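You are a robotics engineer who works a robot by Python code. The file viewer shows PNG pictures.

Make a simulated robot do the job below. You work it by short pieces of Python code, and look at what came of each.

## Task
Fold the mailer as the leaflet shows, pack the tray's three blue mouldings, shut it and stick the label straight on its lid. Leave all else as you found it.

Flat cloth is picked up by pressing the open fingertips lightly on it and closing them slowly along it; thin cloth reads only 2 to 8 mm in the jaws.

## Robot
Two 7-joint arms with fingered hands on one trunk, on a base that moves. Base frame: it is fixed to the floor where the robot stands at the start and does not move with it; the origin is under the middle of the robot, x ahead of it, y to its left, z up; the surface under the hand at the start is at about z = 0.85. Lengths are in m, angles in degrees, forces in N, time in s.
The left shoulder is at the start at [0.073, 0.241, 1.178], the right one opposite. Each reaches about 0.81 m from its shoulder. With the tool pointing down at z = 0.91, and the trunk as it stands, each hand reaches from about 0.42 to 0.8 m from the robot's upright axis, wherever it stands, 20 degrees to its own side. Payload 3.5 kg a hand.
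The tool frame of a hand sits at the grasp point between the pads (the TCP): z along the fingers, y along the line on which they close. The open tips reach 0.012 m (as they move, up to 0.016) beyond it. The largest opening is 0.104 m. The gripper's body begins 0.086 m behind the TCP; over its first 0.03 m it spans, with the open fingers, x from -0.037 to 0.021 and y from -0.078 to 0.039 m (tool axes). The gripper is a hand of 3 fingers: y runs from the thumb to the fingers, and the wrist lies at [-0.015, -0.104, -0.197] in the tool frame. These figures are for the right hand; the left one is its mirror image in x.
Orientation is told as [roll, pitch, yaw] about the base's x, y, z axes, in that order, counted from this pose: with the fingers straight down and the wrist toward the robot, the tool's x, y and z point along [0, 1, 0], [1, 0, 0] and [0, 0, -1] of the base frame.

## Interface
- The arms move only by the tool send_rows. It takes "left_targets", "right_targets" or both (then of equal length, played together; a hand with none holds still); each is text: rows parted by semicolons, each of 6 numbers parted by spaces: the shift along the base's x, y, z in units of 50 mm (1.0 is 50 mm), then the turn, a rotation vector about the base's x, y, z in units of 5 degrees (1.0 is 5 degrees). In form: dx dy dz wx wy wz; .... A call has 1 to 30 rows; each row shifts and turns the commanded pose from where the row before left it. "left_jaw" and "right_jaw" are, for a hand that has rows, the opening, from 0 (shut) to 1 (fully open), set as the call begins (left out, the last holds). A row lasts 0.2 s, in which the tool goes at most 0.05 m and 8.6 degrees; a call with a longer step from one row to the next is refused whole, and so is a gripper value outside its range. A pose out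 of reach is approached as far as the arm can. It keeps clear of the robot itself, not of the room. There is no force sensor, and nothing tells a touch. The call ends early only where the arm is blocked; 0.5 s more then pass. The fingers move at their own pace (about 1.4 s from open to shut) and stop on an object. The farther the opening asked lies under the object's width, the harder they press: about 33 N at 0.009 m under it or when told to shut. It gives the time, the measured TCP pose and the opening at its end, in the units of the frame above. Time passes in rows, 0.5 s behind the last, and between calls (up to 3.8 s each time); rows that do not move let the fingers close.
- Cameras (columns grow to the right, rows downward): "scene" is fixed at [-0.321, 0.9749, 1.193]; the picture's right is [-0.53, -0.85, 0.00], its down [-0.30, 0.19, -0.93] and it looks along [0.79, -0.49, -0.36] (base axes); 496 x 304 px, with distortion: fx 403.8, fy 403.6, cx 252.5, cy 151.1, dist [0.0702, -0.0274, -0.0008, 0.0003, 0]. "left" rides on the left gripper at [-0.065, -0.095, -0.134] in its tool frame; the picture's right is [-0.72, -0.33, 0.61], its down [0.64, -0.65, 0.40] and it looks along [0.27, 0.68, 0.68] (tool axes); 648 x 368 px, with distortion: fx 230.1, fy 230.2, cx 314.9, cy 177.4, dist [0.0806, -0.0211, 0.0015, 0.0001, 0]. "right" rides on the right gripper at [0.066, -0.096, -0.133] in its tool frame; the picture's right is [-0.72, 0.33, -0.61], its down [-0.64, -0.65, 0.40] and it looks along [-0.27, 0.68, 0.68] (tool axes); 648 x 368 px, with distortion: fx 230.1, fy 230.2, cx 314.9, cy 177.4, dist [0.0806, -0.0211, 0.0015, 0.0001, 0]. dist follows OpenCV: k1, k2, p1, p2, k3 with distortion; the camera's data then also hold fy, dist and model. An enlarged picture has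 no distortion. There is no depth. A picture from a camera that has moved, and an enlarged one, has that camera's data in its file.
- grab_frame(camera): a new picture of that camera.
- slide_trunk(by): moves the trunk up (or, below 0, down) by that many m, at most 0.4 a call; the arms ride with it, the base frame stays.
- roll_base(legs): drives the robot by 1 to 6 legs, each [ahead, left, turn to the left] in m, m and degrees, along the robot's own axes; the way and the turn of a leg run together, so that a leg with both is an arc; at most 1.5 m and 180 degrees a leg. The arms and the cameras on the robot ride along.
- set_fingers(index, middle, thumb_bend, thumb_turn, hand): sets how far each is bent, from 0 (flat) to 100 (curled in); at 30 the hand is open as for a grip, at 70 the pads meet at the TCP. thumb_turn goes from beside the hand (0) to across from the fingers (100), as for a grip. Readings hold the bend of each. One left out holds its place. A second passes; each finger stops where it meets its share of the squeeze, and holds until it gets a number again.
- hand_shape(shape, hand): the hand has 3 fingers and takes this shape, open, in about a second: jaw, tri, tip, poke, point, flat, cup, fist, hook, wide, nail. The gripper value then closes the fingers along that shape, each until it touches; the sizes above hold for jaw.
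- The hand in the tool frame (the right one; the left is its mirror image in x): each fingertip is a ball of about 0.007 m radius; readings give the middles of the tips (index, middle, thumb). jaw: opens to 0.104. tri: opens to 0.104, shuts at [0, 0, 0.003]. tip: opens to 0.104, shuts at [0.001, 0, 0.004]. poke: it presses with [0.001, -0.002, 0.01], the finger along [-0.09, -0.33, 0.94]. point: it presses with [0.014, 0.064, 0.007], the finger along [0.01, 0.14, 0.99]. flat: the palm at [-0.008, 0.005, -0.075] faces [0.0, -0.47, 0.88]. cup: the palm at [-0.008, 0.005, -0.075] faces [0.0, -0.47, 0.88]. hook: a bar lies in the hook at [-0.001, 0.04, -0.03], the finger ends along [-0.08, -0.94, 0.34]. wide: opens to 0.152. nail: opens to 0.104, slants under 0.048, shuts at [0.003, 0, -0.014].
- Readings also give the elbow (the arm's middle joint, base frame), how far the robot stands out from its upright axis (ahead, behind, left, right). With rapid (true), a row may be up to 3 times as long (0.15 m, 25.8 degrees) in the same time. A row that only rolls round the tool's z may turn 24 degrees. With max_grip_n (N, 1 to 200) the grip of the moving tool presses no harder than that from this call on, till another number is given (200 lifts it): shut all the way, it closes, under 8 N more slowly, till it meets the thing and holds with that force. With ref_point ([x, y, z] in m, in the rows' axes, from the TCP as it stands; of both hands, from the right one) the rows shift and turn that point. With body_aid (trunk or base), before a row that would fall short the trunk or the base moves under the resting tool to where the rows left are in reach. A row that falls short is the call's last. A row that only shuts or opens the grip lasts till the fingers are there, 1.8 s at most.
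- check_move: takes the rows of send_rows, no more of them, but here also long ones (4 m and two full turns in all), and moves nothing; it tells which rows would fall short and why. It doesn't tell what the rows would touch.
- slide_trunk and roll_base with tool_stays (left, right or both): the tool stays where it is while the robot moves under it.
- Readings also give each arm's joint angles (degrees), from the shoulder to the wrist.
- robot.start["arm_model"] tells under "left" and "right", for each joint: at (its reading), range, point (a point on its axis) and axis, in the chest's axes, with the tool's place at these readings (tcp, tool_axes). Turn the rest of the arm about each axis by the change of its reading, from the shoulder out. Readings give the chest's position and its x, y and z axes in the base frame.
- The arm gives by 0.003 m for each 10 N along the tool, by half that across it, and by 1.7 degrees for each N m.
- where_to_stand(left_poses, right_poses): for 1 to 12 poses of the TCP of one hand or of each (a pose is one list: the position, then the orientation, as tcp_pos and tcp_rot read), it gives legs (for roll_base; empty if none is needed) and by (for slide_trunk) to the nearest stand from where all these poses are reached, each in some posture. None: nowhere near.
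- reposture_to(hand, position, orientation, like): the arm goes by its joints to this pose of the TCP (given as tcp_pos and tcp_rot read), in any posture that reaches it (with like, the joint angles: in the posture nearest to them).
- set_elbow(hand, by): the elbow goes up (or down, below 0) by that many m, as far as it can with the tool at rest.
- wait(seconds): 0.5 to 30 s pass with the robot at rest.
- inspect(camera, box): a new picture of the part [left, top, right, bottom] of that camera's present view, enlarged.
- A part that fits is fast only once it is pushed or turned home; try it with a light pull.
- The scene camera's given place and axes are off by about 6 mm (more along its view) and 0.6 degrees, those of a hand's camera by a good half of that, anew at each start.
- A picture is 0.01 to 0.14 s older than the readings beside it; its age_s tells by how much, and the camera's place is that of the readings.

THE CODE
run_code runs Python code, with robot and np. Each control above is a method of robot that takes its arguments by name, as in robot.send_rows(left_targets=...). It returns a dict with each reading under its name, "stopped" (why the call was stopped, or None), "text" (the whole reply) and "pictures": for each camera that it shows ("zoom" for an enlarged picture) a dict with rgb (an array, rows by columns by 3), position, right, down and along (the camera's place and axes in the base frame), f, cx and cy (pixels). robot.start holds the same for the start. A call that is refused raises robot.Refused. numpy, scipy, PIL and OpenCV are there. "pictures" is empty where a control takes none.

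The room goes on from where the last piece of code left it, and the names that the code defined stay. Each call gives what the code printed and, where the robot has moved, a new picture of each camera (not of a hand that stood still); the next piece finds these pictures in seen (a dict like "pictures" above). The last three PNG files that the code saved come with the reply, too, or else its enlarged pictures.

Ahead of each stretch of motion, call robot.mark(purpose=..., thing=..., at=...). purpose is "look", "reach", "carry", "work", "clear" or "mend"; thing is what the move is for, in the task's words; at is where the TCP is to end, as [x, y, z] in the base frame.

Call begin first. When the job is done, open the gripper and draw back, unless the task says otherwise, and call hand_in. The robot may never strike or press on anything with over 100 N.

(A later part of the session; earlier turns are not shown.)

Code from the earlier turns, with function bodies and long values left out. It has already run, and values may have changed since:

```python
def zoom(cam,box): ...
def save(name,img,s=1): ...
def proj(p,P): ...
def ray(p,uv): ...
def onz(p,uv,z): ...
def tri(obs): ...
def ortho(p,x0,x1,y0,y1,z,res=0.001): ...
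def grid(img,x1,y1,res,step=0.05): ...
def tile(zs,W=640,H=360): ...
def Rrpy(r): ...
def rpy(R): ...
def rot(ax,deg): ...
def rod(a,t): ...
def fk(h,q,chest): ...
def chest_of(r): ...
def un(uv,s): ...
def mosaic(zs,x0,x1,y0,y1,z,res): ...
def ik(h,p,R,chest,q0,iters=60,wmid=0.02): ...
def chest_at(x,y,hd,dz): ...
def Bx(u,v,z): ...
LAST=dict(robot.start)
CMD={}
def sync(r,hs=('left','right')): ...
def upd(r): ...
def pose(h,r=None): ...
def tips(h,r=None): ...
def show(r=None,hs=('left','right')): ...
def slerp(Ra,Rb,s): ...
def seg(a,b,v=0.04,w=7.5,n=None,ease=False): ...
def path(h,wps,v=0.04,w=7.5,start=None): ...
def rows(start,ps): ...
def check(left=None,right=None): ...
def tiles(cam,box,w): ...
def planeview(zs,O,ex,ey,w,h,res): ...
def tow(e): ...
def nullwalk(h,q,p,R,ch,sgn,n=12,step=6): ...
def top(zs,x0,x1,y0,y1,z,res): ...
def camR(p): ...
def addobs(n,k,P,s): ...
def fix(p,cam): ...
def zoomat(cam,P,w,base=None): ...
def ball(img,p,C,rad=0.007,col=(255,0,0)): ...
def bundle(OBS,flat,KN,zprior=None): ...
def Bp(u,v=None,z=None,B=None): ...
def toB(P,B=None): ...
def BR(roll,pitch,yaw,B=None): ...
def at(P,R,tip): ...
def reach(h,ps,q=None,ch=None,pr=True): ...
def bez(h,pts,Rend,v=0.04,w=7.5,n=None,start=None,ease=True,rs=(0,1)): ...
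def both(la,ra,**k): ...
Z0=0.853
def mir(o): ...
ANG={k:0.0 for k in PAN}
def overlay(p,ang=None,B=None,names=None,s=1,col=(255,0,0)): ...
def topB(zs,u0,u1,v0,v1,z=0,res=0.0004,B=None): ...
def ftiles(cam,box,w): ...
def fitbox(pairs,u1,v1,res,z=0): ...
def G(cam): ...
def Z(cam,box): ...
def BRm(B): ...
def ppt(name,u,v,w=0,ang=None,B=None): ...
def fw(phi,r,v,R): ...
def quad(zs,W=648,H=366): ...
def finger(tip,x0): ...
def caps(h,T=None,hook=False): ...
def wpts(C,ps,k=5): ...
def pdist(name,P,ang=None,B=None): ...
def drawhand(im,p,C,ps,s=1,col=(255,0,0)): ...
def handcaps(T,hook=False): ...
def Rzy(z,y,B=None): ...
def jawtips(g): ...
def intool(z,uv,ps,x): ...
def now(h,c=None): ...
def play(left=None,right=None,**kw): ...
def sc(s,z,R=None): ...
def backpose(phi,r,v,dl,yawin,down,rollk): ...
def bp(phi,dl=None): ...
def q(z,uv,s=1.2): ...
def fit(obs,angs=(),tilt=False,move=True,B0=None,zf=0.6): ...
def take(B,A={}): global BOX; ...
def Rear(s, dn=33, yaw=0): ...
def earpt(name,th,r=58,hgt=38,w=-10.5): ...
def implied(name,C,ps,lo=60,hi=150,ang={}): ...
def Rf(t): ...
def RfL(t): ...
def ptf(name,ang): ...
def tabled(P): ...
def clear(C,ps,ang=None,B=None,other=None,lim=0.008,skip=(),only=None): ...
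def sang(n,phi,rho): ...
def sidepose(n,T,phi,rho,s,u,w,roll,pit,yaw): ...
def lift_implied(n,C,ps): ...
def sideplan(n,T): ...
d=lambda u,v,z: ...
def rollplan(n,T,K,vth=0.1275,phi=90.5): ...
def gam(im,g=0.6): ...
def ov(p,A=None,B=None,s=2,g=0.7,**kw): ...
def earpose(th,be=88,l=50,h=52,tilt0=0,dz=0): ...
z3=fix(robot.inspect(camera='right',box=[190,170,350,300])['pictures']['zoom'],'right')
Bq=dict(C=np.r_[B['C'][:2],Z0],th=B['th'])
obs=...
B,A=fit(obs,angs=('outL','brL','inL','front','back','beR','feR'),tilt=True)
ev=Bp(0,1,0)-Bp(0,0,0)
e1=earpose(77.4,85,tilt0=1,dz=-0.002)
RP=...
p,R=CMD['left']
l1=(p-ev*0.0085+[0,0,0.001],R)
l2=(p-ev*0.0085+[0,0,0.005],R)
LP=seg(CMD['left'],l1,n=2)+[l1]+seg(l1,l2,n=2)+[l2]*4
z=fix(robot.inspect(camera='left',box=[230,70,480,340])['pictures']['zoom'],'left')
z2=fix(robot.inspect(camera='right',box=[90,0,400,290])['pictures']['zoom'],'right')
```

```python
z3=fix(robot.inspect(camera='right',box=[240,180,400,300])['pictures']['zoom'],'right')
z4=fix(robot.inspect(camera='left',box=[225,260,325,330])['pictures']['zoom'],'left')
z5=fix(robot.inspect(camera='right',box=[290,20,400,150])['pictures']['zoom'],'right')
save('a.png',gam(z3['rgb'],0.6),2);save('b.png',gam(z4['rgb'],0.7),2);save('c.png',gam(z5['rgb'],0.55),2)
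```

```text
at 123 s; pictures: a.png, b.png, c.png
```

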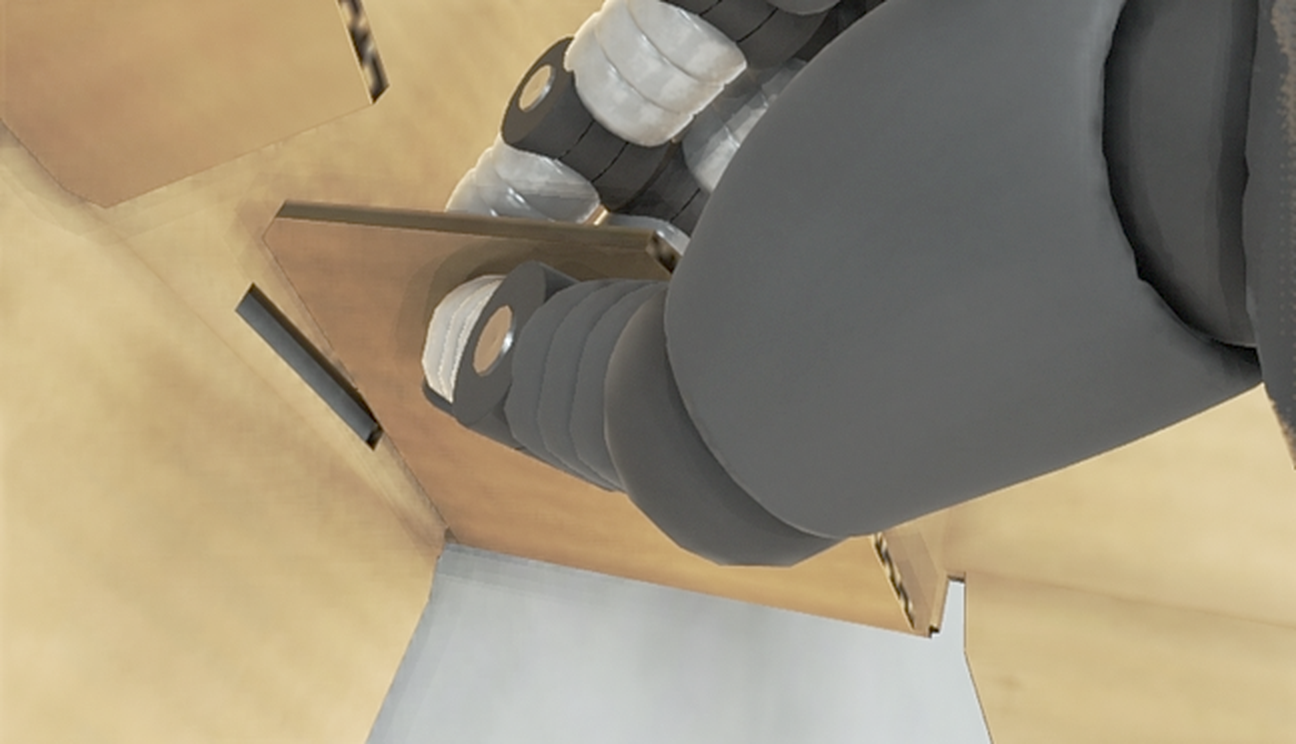

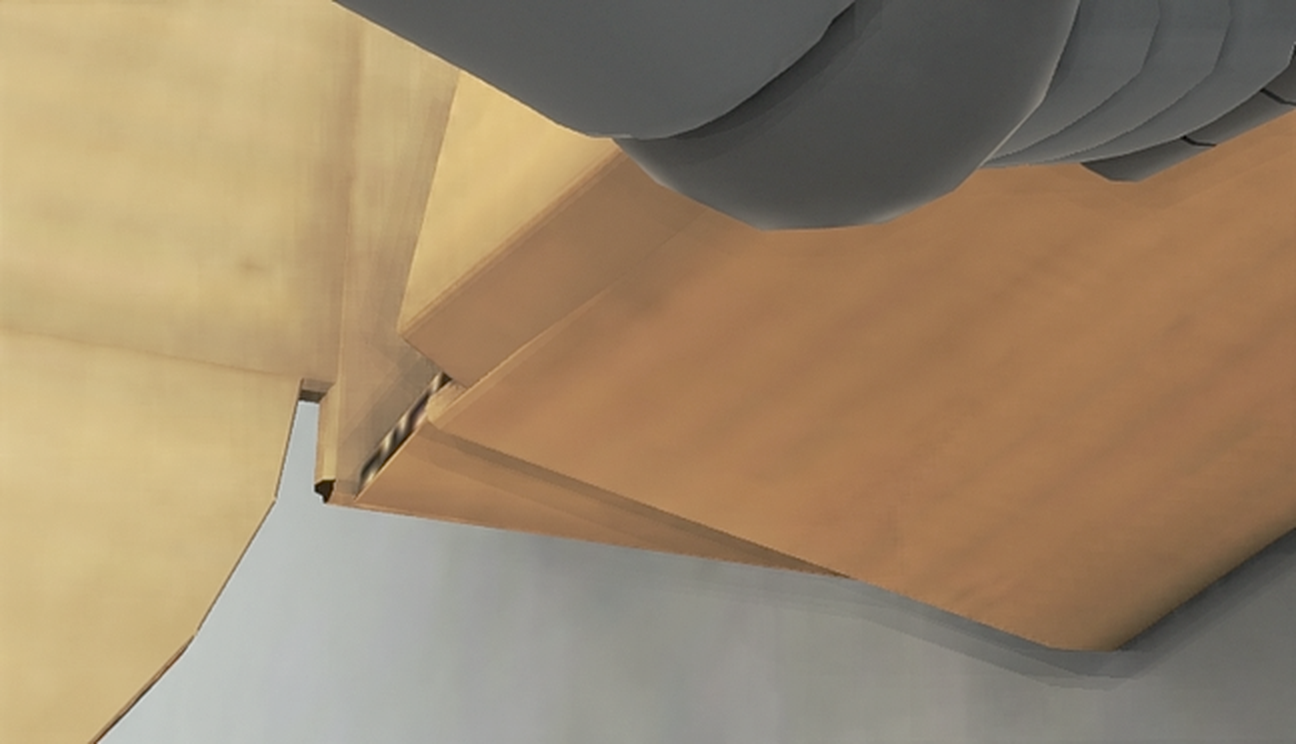

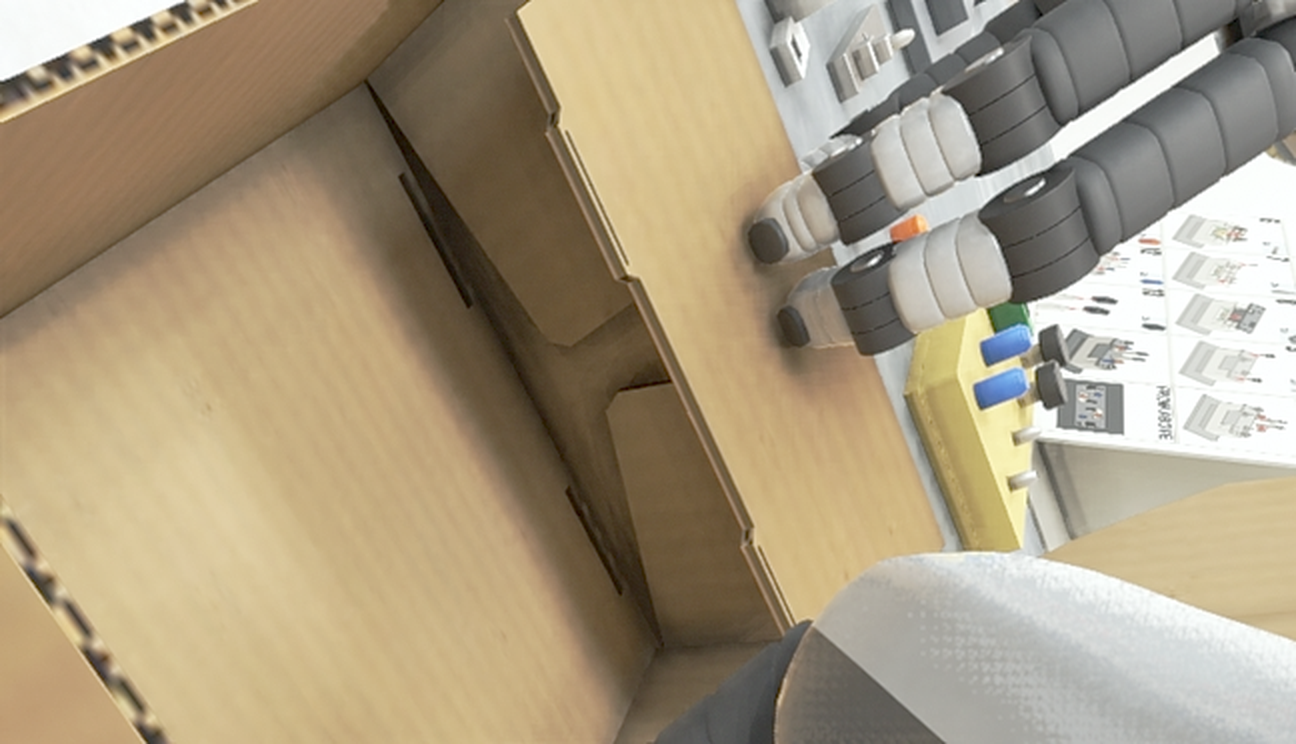

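```python
obs=[(z,un((931,430),2),'outL',(-78,118.5,-3)),(z4,un((1100,652),2),'outL',(78,118.5,-3)),(z,un((818,288),2),'outL',(-78,192,-3)),(z4,un((440,425),2),'outL',(78,192,-3)),(z4,un((400,333),2),'inL',(74,198.5,-3)),
(z,un((694,203),2),'inL',(-70.7,269,-3)),(z,un((847,254),2),'front',(-148.5,115.5,-3)),(z4,un((325,502),2),'back',(149.5,115.5,-3)),(z,un((596,47),2),'front',(-148.5,-115.5,-3)),
(z,un((594,213),2),'base',(-24.7,-112,0)),
(z5,un((400,177),2),'base',(-56.3,110,0)),(z5,un((466,308),2),'base',(-24.7,110,0)),(z5,un((517,12),2),'inL',(-70.7,269,-3)),(z5,un((566,492),2),'base',(24.7,110,0)),(z5,un((618,594),2),'base',(56.3,110,0)),
(z2,un((513,139),2),'front',(-148.5,-115.5,-3)),(z3,un((236,309),2),'base',(24.7,-114.5,0)),(z3,un((373,448),2),'base',(56.3,-114.5,0)),(z3,un((931,636),2),'back',(149.5,-115.5,-3)),
(z3,un((277,218),2),'beR',(84,-187.3,-3)),(z3,un((645,248),2),'beR',(131.5,-187.3,-3)),(z3,un((373,102),2),'feR',(-131.3,-187.3,-3)),(z5,un((619,391),2),'beL',(84,187.3,0)),(z5,un((570,346),2),'feL',(-83,187.3,0))]
B,A=fit(obs,angs=('outL','brL','inL','front','back','beR','feR','beL','feL'),tilt=True)
Bq=dict(C=np.r_[B['C'][:2],Z0],th=B['th'])
print('L',(toB(tips('left'),Bq)*1000).round(1));print('R',(toB(tips('right'),Bq)*1000).round(1))
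print([(toB(ppt('base',u,v,0,A,B),Bq)*1000).round(1) for u,v in((-76,118),(76,118),(76,-118),(-76,-118))])
```

```text
res [3.9 2.  2.2 0.9 0.5 2.2 1.3 1.2 1.1 1.8 1.1 1.9 1.4 1.1 2.2 2.1 0.9 0.9 0.8 0.2 0.4 1.  1.  0.1]
C [0.1958 0.5524 0.8516] th 20.6 pi 0.2 ro 0.1 {'outL': 90.4, 'brL': 8.7, 'inL': 94.1, 'front': 83.0, 'back': 76.7, 'beR': 92.5, 'feR': 85.1, 'beL': 89.2, 'feL': 85.8}
L [[-14.   86.8  80.9]
 [  3.9  86.8  80.9]
 [ -6.4 128.1  72.7]]
R [[  23.2 -105.7   43.7]
 [  40.  -107.8   48.9]
 [  28.1 -123.5   46.7]]
[array([-76., 118.,  -1.]), array([ 76. , 118. ,  -1.5]), array([  76. , -118. ,   -1.8]), array([ -76. , -118. ,   -1.3])]
at 123 s; pictures: none, as the robot has not moved
```

```python
take(B,A)
hp=Bp(0.0765,0,-0.0015);ev=Bp(0,1,0)-Bp(0,0,0);eu=Bp(1,0,0)-Bp(0,0,0)
p0,R0=CMD['right']
def turnwall(a,k=1.0): return (hp+rot(ev,-a)@(p0-hp),rot(ev,-a*k)@R0)
RP=[turnwall(0)]*2+[turnwall(a,0.8) for a in (3,7,11,14,15)]
C0=caps('right');CLn=caps('left')
for a,p in zip((0,0,3,7,11,14,15),RP): print((toB(p[0])*1000).round(1),clear(C0,p,{'back':76.7+a},other=(CLn,pose('left')),lim=0.006,skip=()))
print(check(right=RP)['text'])
robot.mark(purpose='mend',thing='mailer: back wall (by its right ear)',at=[float(x) for x in RP[-1][0]])
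r=play(right=RP,right_jaw=0.0,max_grip_n=200)
print('R',(toB(tips('right'))*1000).round(1))
z=fix(robot.inspect(camera='left',box=[230,70,480,340])['pictures']['zoom'],'left')
z2=fix(robot.inspect(camera='right',box=[90,0,400,290])['pictures']['zoom'],'right')
save('a.png',ov(z,{'back':91}),1);save('b.png',ov(z2,{'back':91}),1)
```

```text
[  26.3 -112.4   45.6] {'index3-beR': -1.3, 'middle3-beR': -2.8, 'thumb2-beR': 3.5, 'thumb3-beR': 0.8}
[  26.3 -112.4   45.6] {'index3-beR': -1.3, 'middle3-beR': -2.8, 'thumb2-beR': 3.5, 'thumb3-beR': 0.8}
[  23.9 -112.4   42.9] {'index3-beR': -1.3, 'middle3-beR': -2.8, 'thumb2-beR': 3.5, 'thumb3-beR': 0.8}
[  21.  -112.4   39.2] {'index3-beR': -1.3, 'middle3-beR': -2.8, 'thumb2-beR': 3.5, 'thumb3-beR': 0.8}
[  18.3 -112.4   35.2] {'index3-beR': -1.3, 'middle3-beR': -2.8, 'thumb2-beR': 3.5, 'thumb3-beR': 0.8}
[  16.4 -112.4   32.1] {'thumb1-feR': 5.5, 'thumb2-feR': 3.1, 'index3-beR': -1.3, 'middle3-beR': -2.8, 'thumb2-beR': 3.5, 'thumb3-beR': 0.8}
[  15.8 -112.4   31. ] {'thumb1-feR': 4.2, 'thumb2-feR': 2.2, 'index3-beR': -1.3, 'middle3-beR': -2.8, 'thumb2-beR': 3.5, 'thumb3-beR': 0.8}
every row is in reach
right fingertips at the last pose, as now bent (base frame): [[0.246, 0.455, 0.881], [0.261, 0.461, 0.889], [0.255, 0.445, 0.885]]
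every row is in reach
right fingertips at the last pose, as now bent (base frame): [[0.246, 0.455, 0.881], [0.261, 0.461, 0.889], [0.255, 0.445, 0.885]]
t 125.2 stopped None
right [0.2501 0.4542 0.887 ] [-30.5   0.3 111. ] err mm [-0.1  1.4  3. ] deg [-33.5 -25.7 103.8] gap 0.0 jaw [71.0, 71.0, 68.0, 100.0]
   q [24.4, 44.7, -37.8, 130.0, 48.3, -61.3, -44.5] tips [[0.0051, 0.0041, 0.0031], [-0.012, 0.0041, 0.0041], [0.0009, -0.007, 0.002]]
R [[  16.4 -116.1   28.9]
 [   9.1 -100.7   29.6]
 [  23.  -108.7   35.5]]
at 125 s; pictures: scene, right, a.png, b.png
```

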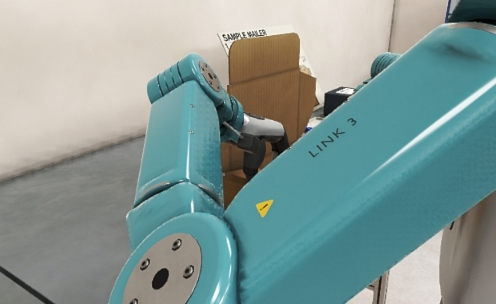

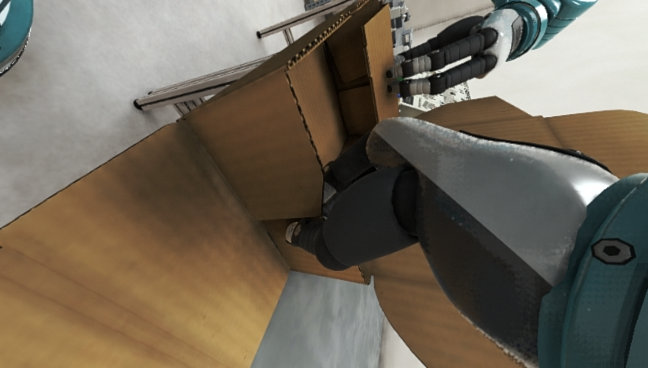

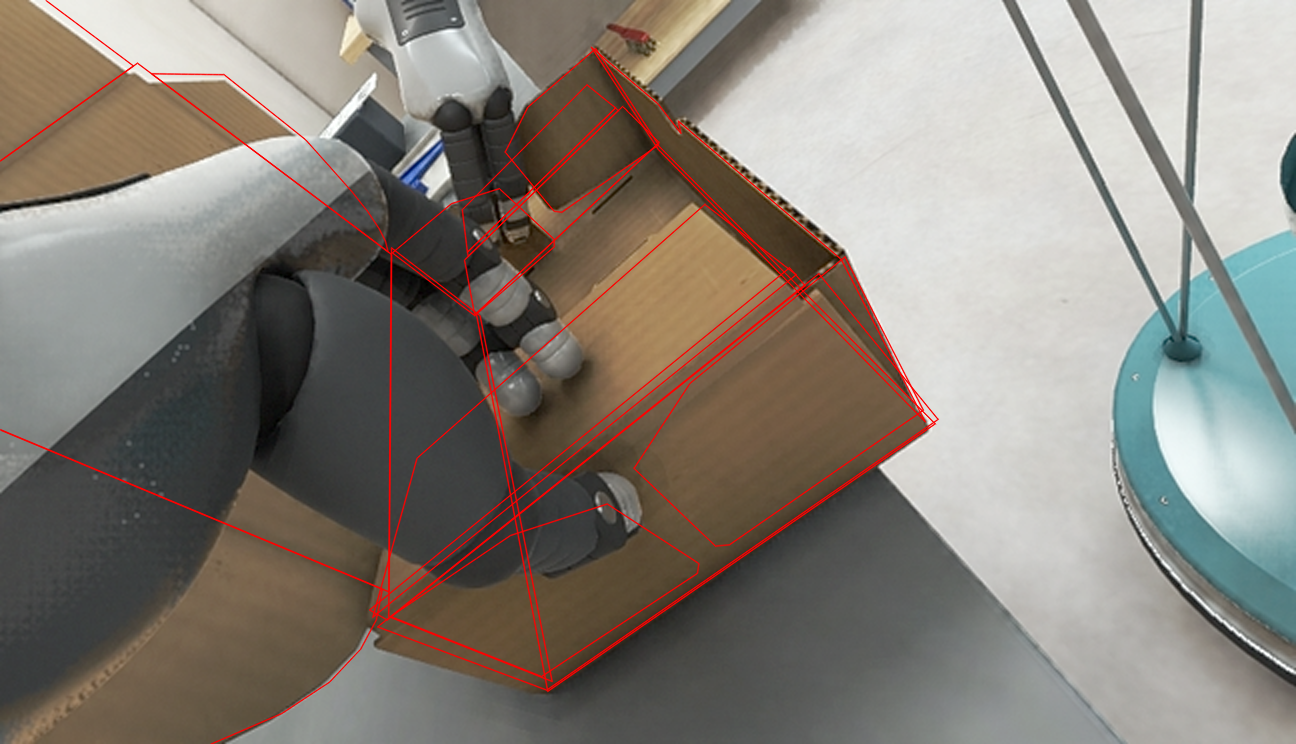

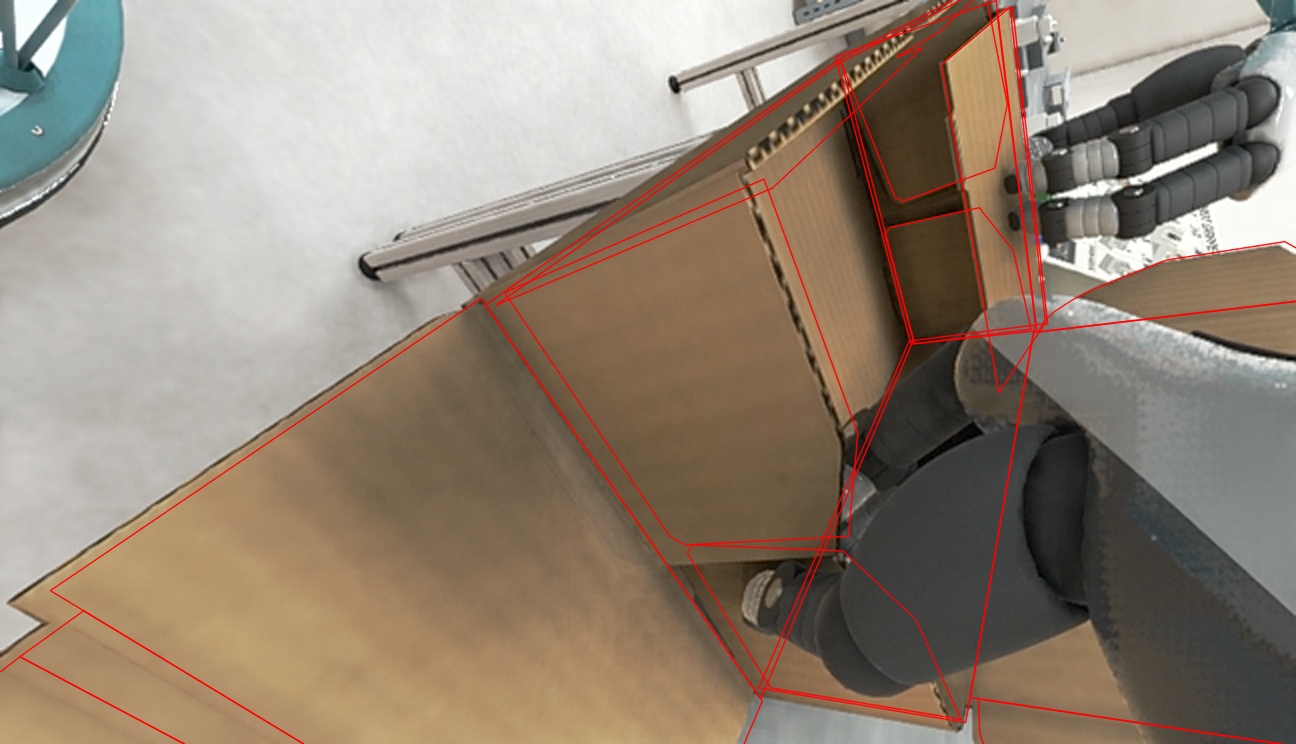

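```python
R0=np.array([[0,1,0],[1,0,0],[0,0,-1.]])
print('check',rpy(CMD['right'][1]).round(1),rpy(CMD['left'][1]).round(1)); show(LAST)
ANG['back']=91;ANG['beL']=90
TLn=np.array(LAST['left_fingertips']);th_=TLn[2]
print('cmd',(toB(CMD['left'][0]+TLn@CMD['left'][1].T)*1000).round(1))
LP=[at(Bp(-0.005,0.1275,zt),BR(0,pit,-90),th_) for zt,pit in ((0.068,-11),(0.060,-8),(0.051,-5),(0.042,-2),(0.034,0))]
for p in LP: print((toB(p[0]+TLn@p[1].T)*1000).round(1).tolist(), clear(caps('left'),p,lim=0.006,only=['lid','wingL','back','front','flap','base']))
print(check(left=LP)['text'])
```

```text
check [-30.   -0.  110.6] [  0. -14. -70.]
t 125.2 stopped None
left [0.1506 0.651  0.9331] [  0.  -13.4 -70.2] err mm [ 0.5 -0.1 -1.8] deg [ 0.6  0.2 -0.2] gap 0.0327 jaw [58.0, 58.0, 57.0, 100.0]
   q [40.1, 40.8, -38.3, 114.2, 88.8, -72.2, -43.0] tips [[-0.0056, 0.0236, 0.0047], [0.011, 0.0223, 0.0043], [-0.0003, -0.0235, 0.0031]]
right [0.2501 0.4542 0.887 ] [-30.5   0.3 111. ] err mm [-0.1  1.4  3. ] deg [-0.1 -0.6  0.4] gap 0.0 jaw [71.0, 71.0, 68.0, 100.0]
   q [24.4, 44.7, -37.8, 130.0, 48.3, -61.3, -44.5] tips [[0.0051, 0.0041, 0.0031], [-0.012, 0.0041, 0.0041], [0.0009, -0.007, 0.002]]
cmd [[-13.9  84.5  83.1]
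 [  2.7  85.7  83.1]
 [ -8.  130.5  73.2]]
[[-10.3, 81.0, 75.4], [6.3, 82.3, 75.6], [-5.0, 127.5, 68.0]] {}
[[-10.3, 80.6, 65.0], [6.3, 82.0, 65.2], [-5.0, 127.5, 60.0]] {}
[[-10.3, 80.4, 53.5], [6.3, 81.8, 53.8], [-5.0, 127.5, 51.0]] {}
[[-10.3, 80.4, 42.0], [6.3, 81.7, 42.4], [-5.0, 127.5, 42.0]] {}
[[-10.3, 80.4, 32.4], [6.3, 81.7, 32.8], [-5.0, 127.5, 34.0]] {}
every row is in reach
left fingertips at the last pose, as now bent (base frame): [[0.157, 0.626, 0.884], [0.173, 0.633, 0.884], [0.146, 0.672, 0.885]]
every row is in reach
left fingertips at the last pose, as now bent (base frame): [[0.157, 0.626, 0.884], [0.173, 0.633, 0.884], [0.146, 0.672, 0.885]]
at 125 s; pictures: scene
```

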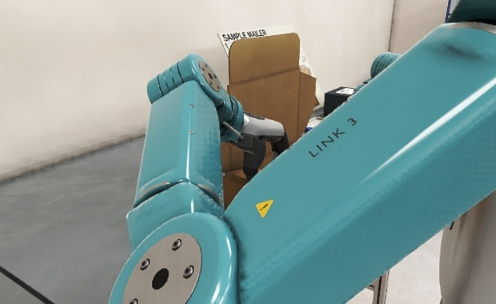

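```python
LP=[at(Bp(-0.007,vt,zt),BR(0,pit,-90),th_) for vt,zt,pit in ((0.1295,0.068,-11),(0.1285,0.060,-8),(0.128,0.051,-5),(0.128,0.042,-2),(0.128,0.034,0))]
robot.mark(purpose='work',thing='mailer: left inner panel',at=[float(x) for x in LP[-1][0]])
r=play(left=LP,max_grip_n=200)
print('L',(toB(tips('left'))*1000).round(1))
z=fix(robot.inspect(camera='left',box=[200,70,480,350])['pictures']['zoom'],'left')
z2=fix(robot.inspect(camera='right',box=[290,0,430,150])['pictures']['zoom'],'right')
A={'outL':90,'brL':65,'inL':90}
save('a.png',ov(z,A),1);save('b.png',ov(z2,A),1)
```

```text
t 126.7 stopped None
left [0.1543 0.6468 0.892 ] [ -0.2   0.3 -69.5] err mm [ 1.5 -1.   1.9] deg [ 0.2  0.3 -0.1] gap 0.0341 jaw [57.0, 56.0, 57.0, 100.0]
   q [45.0, 36.2, -47.8, 112.4, 75.2, -77.8, -35.1] tips [[-0.0068, 0.0246, 0.0042], [0.0112, 0.0249, 0.0049], [-0.0003, -0.0235, 0.0031]]
L [[-12.5  78.4  34.7]
 [  5.5  78.1  33.9]
 [ -5.9 126.5  36. ]]
at 127 s; pictures: scene, left, a.png, b.png
```

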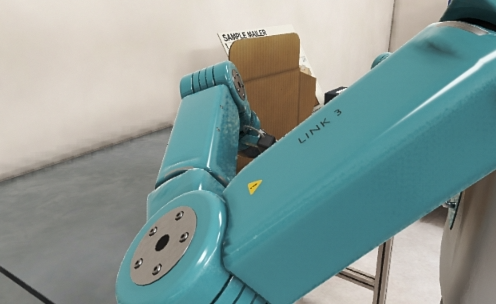

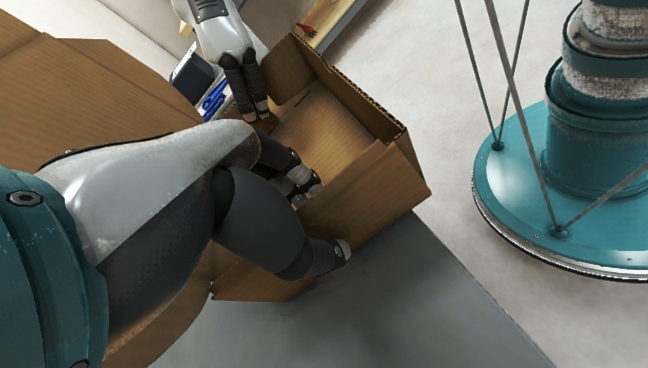

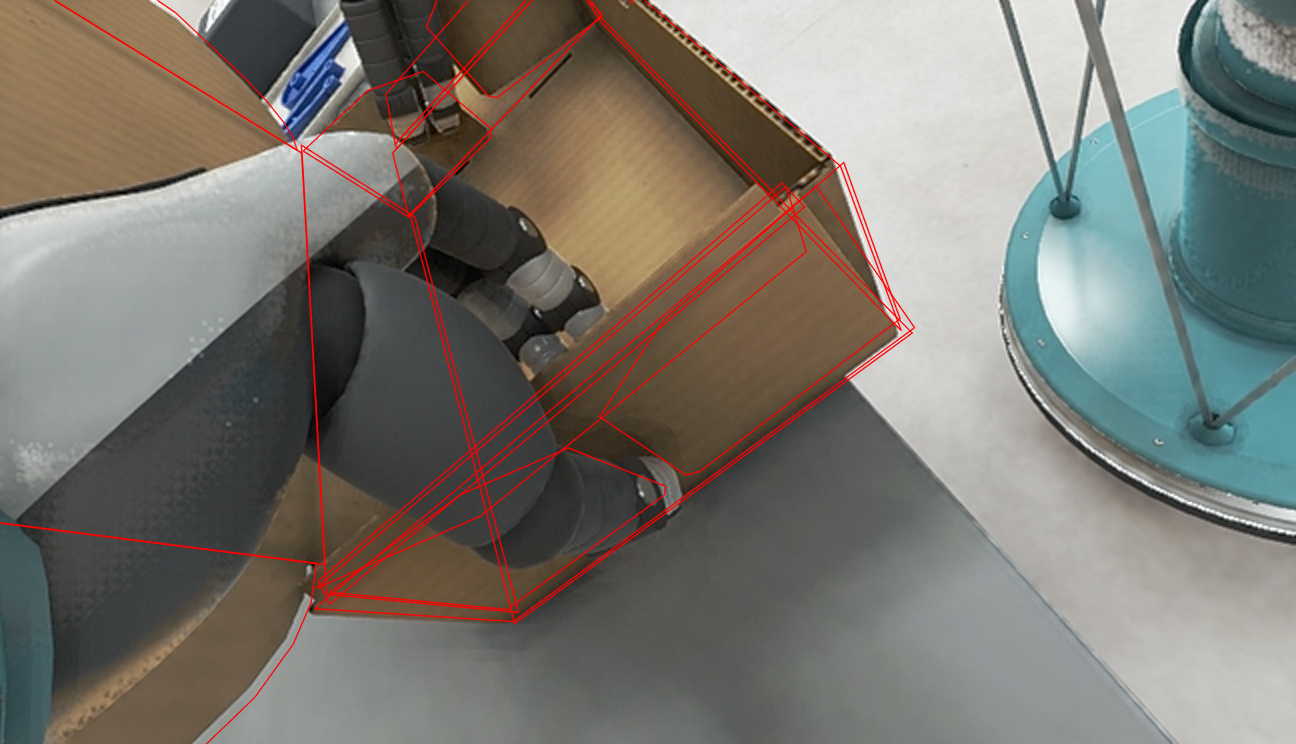

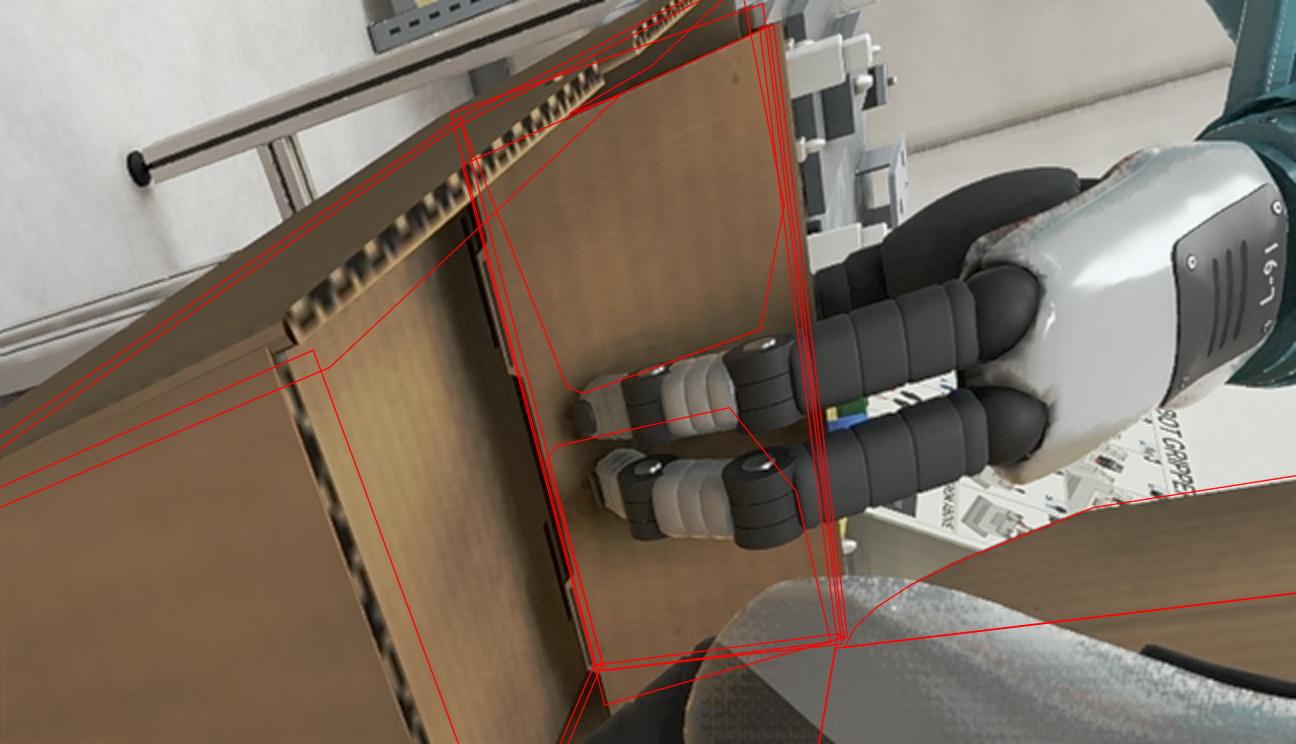

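```python
p,R=CMD['left']
LP=[(p+ev*d-[0,0,dz],R) for d,dz in ((0.007,0.001),(0.0105,0.002),(0.0105,0.003),(0.0105,0.003),(0.0105,0.003))]
robot.mark(purpose='work',thing='mailer: left inner panel',at=[float(x) for x in LP[-1][0]])
r=play(left=LP,left_jaw=0.02)
print('L',(toB(tips('left'))*1000).round(1))
z=fix(robot.inspect(camera='left',box=[200,70,480,350])['pictures']['zoom'],'left')
z2=fix(robot.inspect(camera='right',box=[300,10,410,140])['pictures']['zoom'],'right')
A={'outL':90,'brL':90,'inL':90}
save('a.png',ov(z,A),1);save('b.png',gam(z2['rgb'],0.55),2);save('c.png',ov(z2,A),1)
```

```text
t 128.3 stopped None
left [0.1503 0.6564 0.8877] [ -0.3   0.3 -69.6] err mm [ 1.2 -1.3  0.6] deg [ 0.2  0.4 -0.2] gap 0.0318 jaw [56.0, 55.0, 62.0, 100.0]
   q [44.2, 37.5, -47.3, 112.1, 75.9, -77.3, -36.6] tips [[-0.0052, 0.0263, 0.0049], [0.011, 0.0266, 0.0036], [0.0004, -0.0158, 0.0025]]
L [[-11.3  87.1  29.7]
 [  4.9  86.8  30.9]
 [ -5.5 129.2  32.3]]
at 128 s; pictures: scene, left, a.png, b.png, c.png
```

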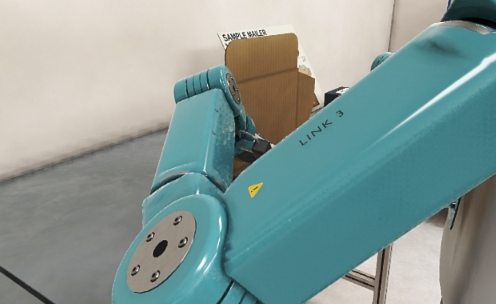

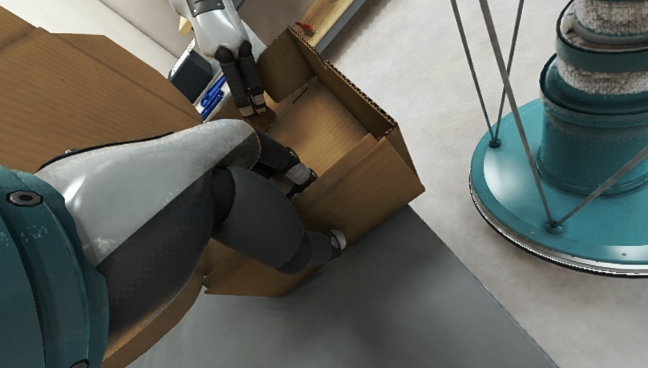

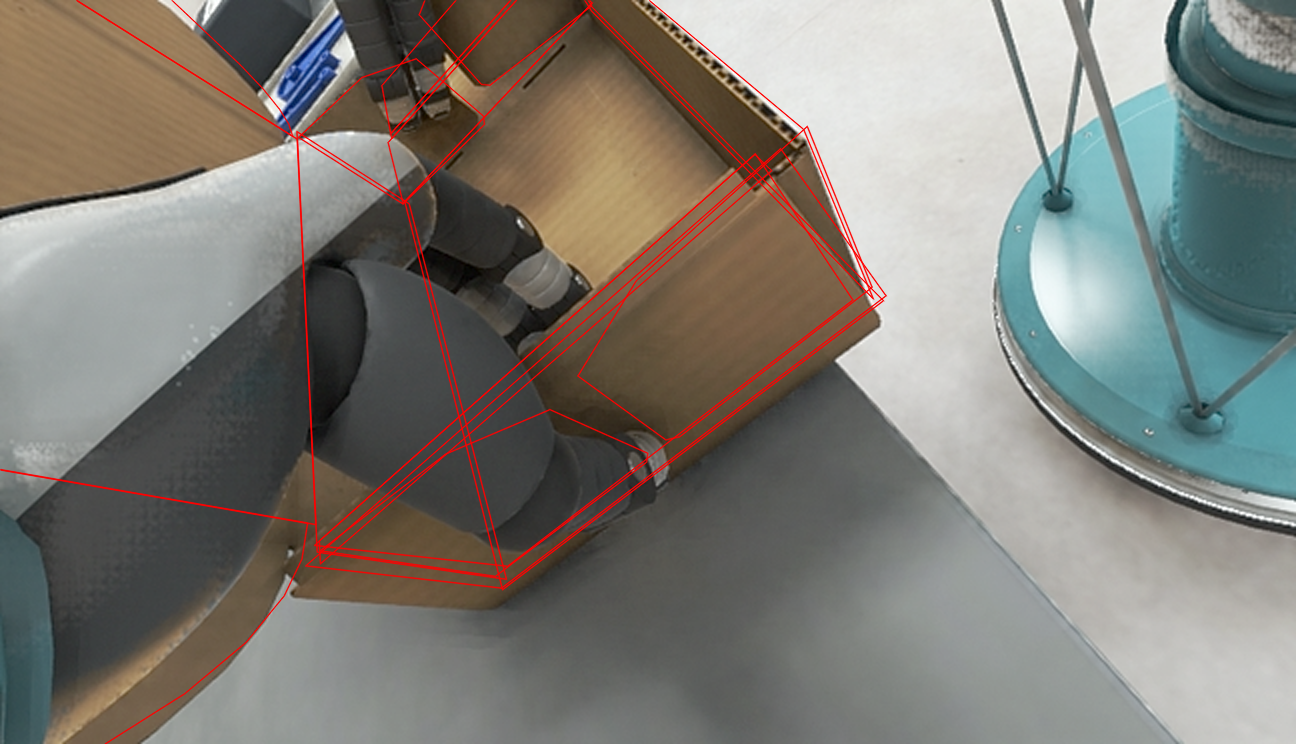

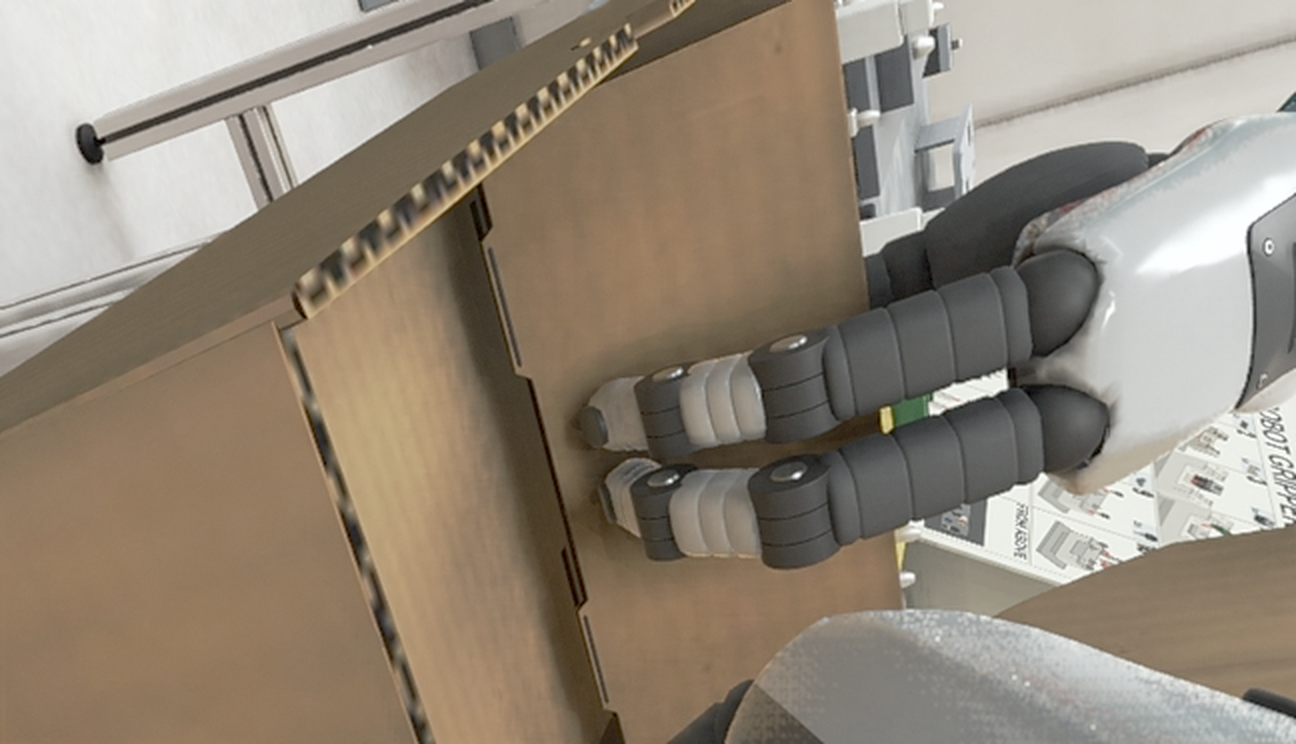

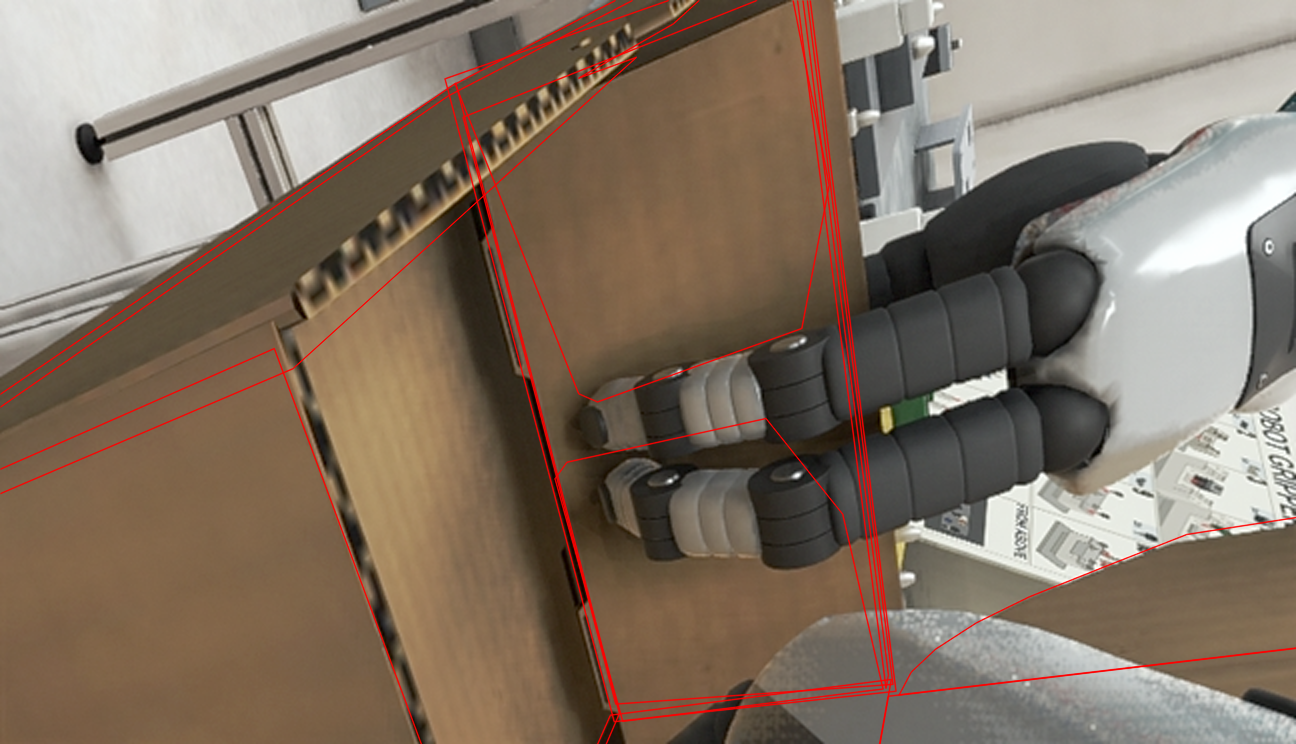

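```python
r=upd(robot.wait(seconds=1.0)); show(r,('left',)); print(r['text'][:900])
z=fix(robot.inspect(camera='left',box=[200,70,480,350])['pictures']['zoom'],'left')
za=fix(robot.inspect(camera='left',box=[350,100,430,170])['pictures']['zoom'],'left')
z2=fix(robot.inspect(camera='right',box=[320,30,400,130])['pictures']['zoom'],'right')
save('a.png',gam(z['rgb'],0.7),2);save('b.png',gam(z2['rgb'],0.5),2);save('c.png',gam(za['rgb'],0.6),2)
```

```text
t 129.3 stopped None
left [0.1522 0.6577 0.8871] [ -0.4   0.3 -69.6] err mm [3.1 0.  0. ] deg [ 0.1  0.5 -0.2] gap 0.0307 jaw [57.0, 56.0, 62.0, 100.0]
   q [44.2, 37.5, -47.3, 112.1, 75.9, -77.3, -36.7] tips [[-0.006, 0.0232, 0.0045], [0.0107, 0.025, 0.003], [-0.0002, -0.0148, 0.0022]]
t: 129.3
left_tcp_pos: [0.1522, 0.6577, 0.8871]
left_tcp_rot: [-0.4, 0.3, -69.6]
left_finger_gap: 0.0307
left_shape: jaw
left_bend: [57.0, 56.0, 62.0, 100.0]
left_fingertips: [[-0.006, 0.0232, 0.0045], [0.0107, 0.025, 0.003], [-0.0002, -0.0148, 0.0022]]
left_joint angles: [44.2, 37.5, -47.3, 112.1, 75.9, -77.3, -36.7]
left_elbow: [-0.1131, 0.8843, 1.019]
right_tcp_pos: [0.2498, 0.4541, 0.8873]
right_tcp_rot: [-30.5, 0.3, 111.1]
right_finger_gap: 0.0
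right_shape: jaw
right_bend: [71.0, 71.0, 68.0, 100.0]
right_fingertips: [[0.0048, 0.0031, 0.0034], [-0.0109, 0.0041, 0.0044], [-0.0005, -0.0078, 0.0018]]
right_joint angles: [24.5, 44.7, -37.9, 130.0, 48.5, -61.3, -44.6]
right_elbow: [0.1244, 0.0659, 1.0007]
trunk travel left (down, up): [-0.307, 0.447]
robot x, y, heading: [-0.179, 0.4182, 21.3]
stands out: [0.462, 0.24, 0.482, 0.515]
chest position: [-0.1374, 0.437, 1.2113]
chest axes: [[0
at 129 s; pictures: scene, a.png, b.png, c.png
```

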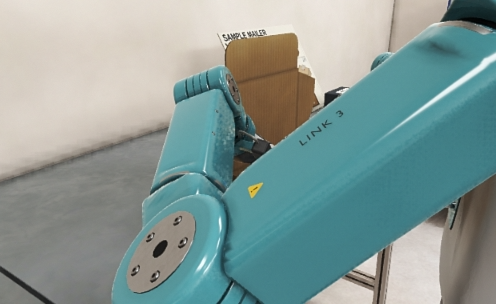

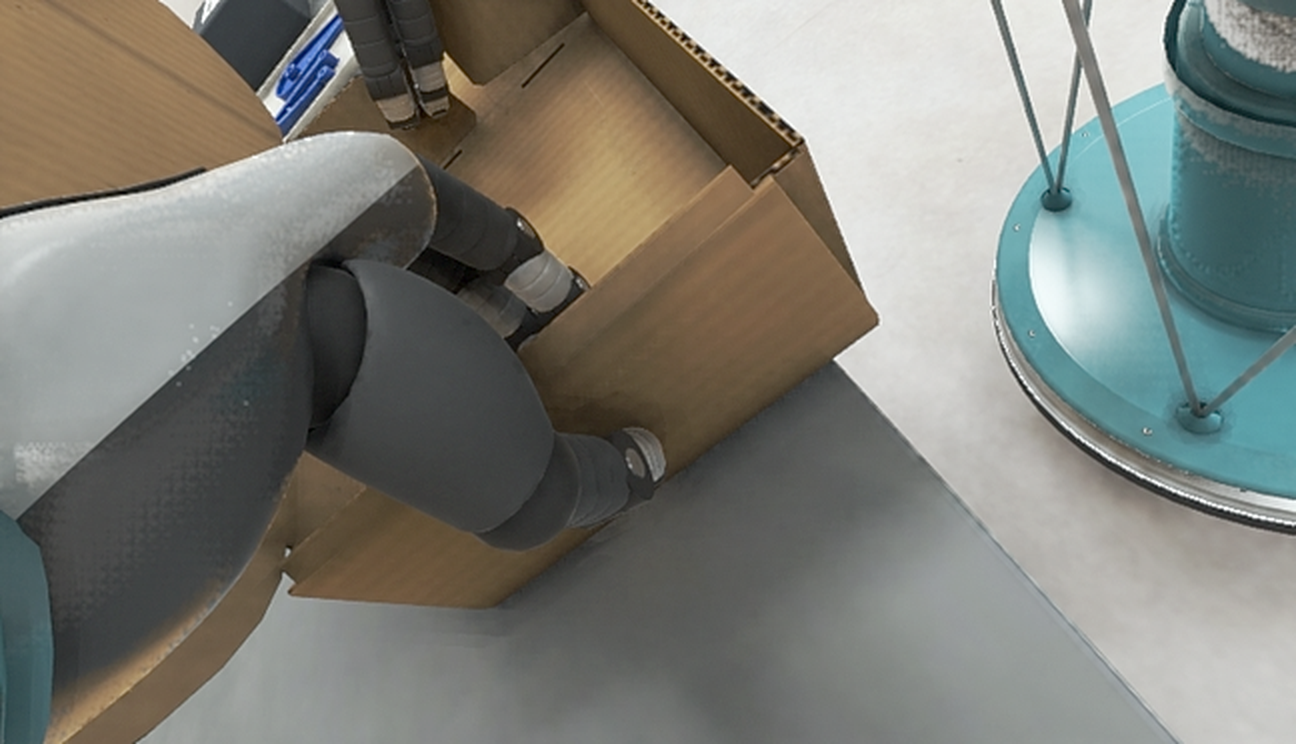

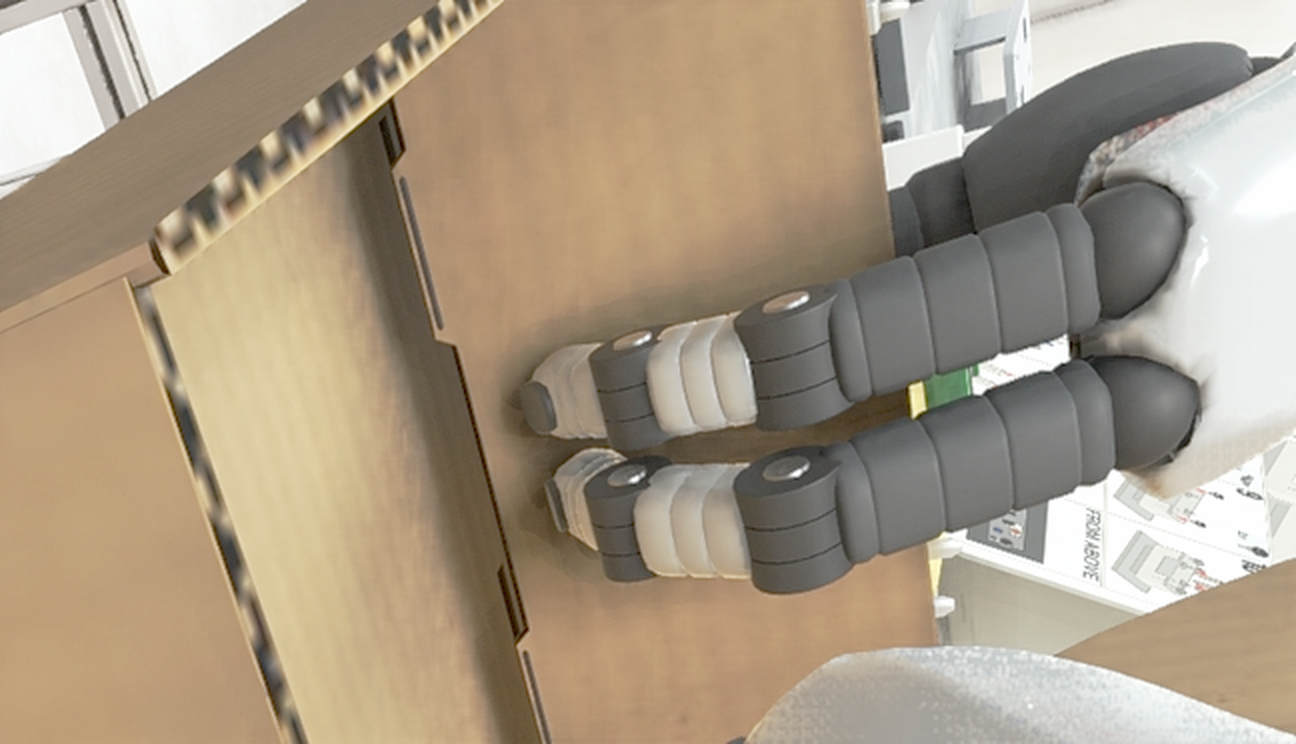

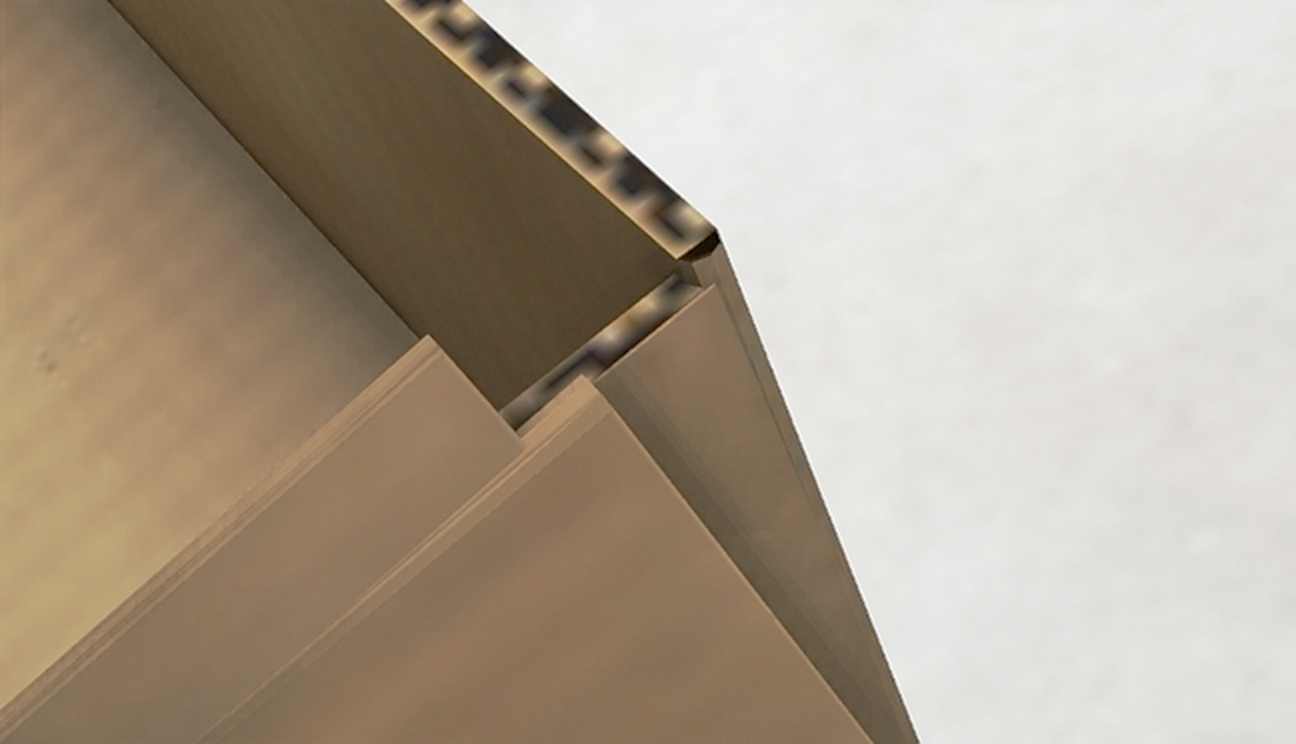

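```python
robot.mark(purpose='work',thing='mailer: left inner panel',at=[float(x) for x in CMD['left'][0]])
r=upd(robot.set_fingers(index=74,middle=74,hand='left')); show(r,('left',))
print('L',(toB(tips('left'))*1000).round(1))
z=fix(robot.inspect(camera='left',box=[200,70,480,350])['pictures']['zoom'],'left')
za=fix(robot.inspect(camera='left',box=[350,100,430,170])['pictures']['zoom'],'left')
z2=fix(robot.inspect(camera='right',box=[320,30,400,130])['pictures']['zoom'],'right')
save('a.png',gam(z['rgb'],0.7),2);save('b.png',gam(z2['rgb'],0.5),2);save('c.png',gam(za['rgb'],0.6),2)
```

```text
t 130.2 stopped None
left [0.1505 0.656  0.887 ] [ -0.2   0.1 -69.8] err mm [ 1.4 -1.7 -0.1] deg [ 0.   0.2 -0.4] gap 0.0243 fingers [56.0, 57.0, 61.0, 100.0]
   q [44.1, 37.6, -47.1, 112.1, 76.2, -77.1, -37.0] tips [[-0.0081, 0.0231, 0.0063], [0.0109, 0.0233, 0.0057], [0.0004, -0.0166, 0.0022]]
L [[-14.2  89.9  27.7]
 [  4.8  89.6  28.2]
 [ -5.4 129.5  31.8]]
at 130 s; pictures: scene, left, a.png, b.png, c.png
```

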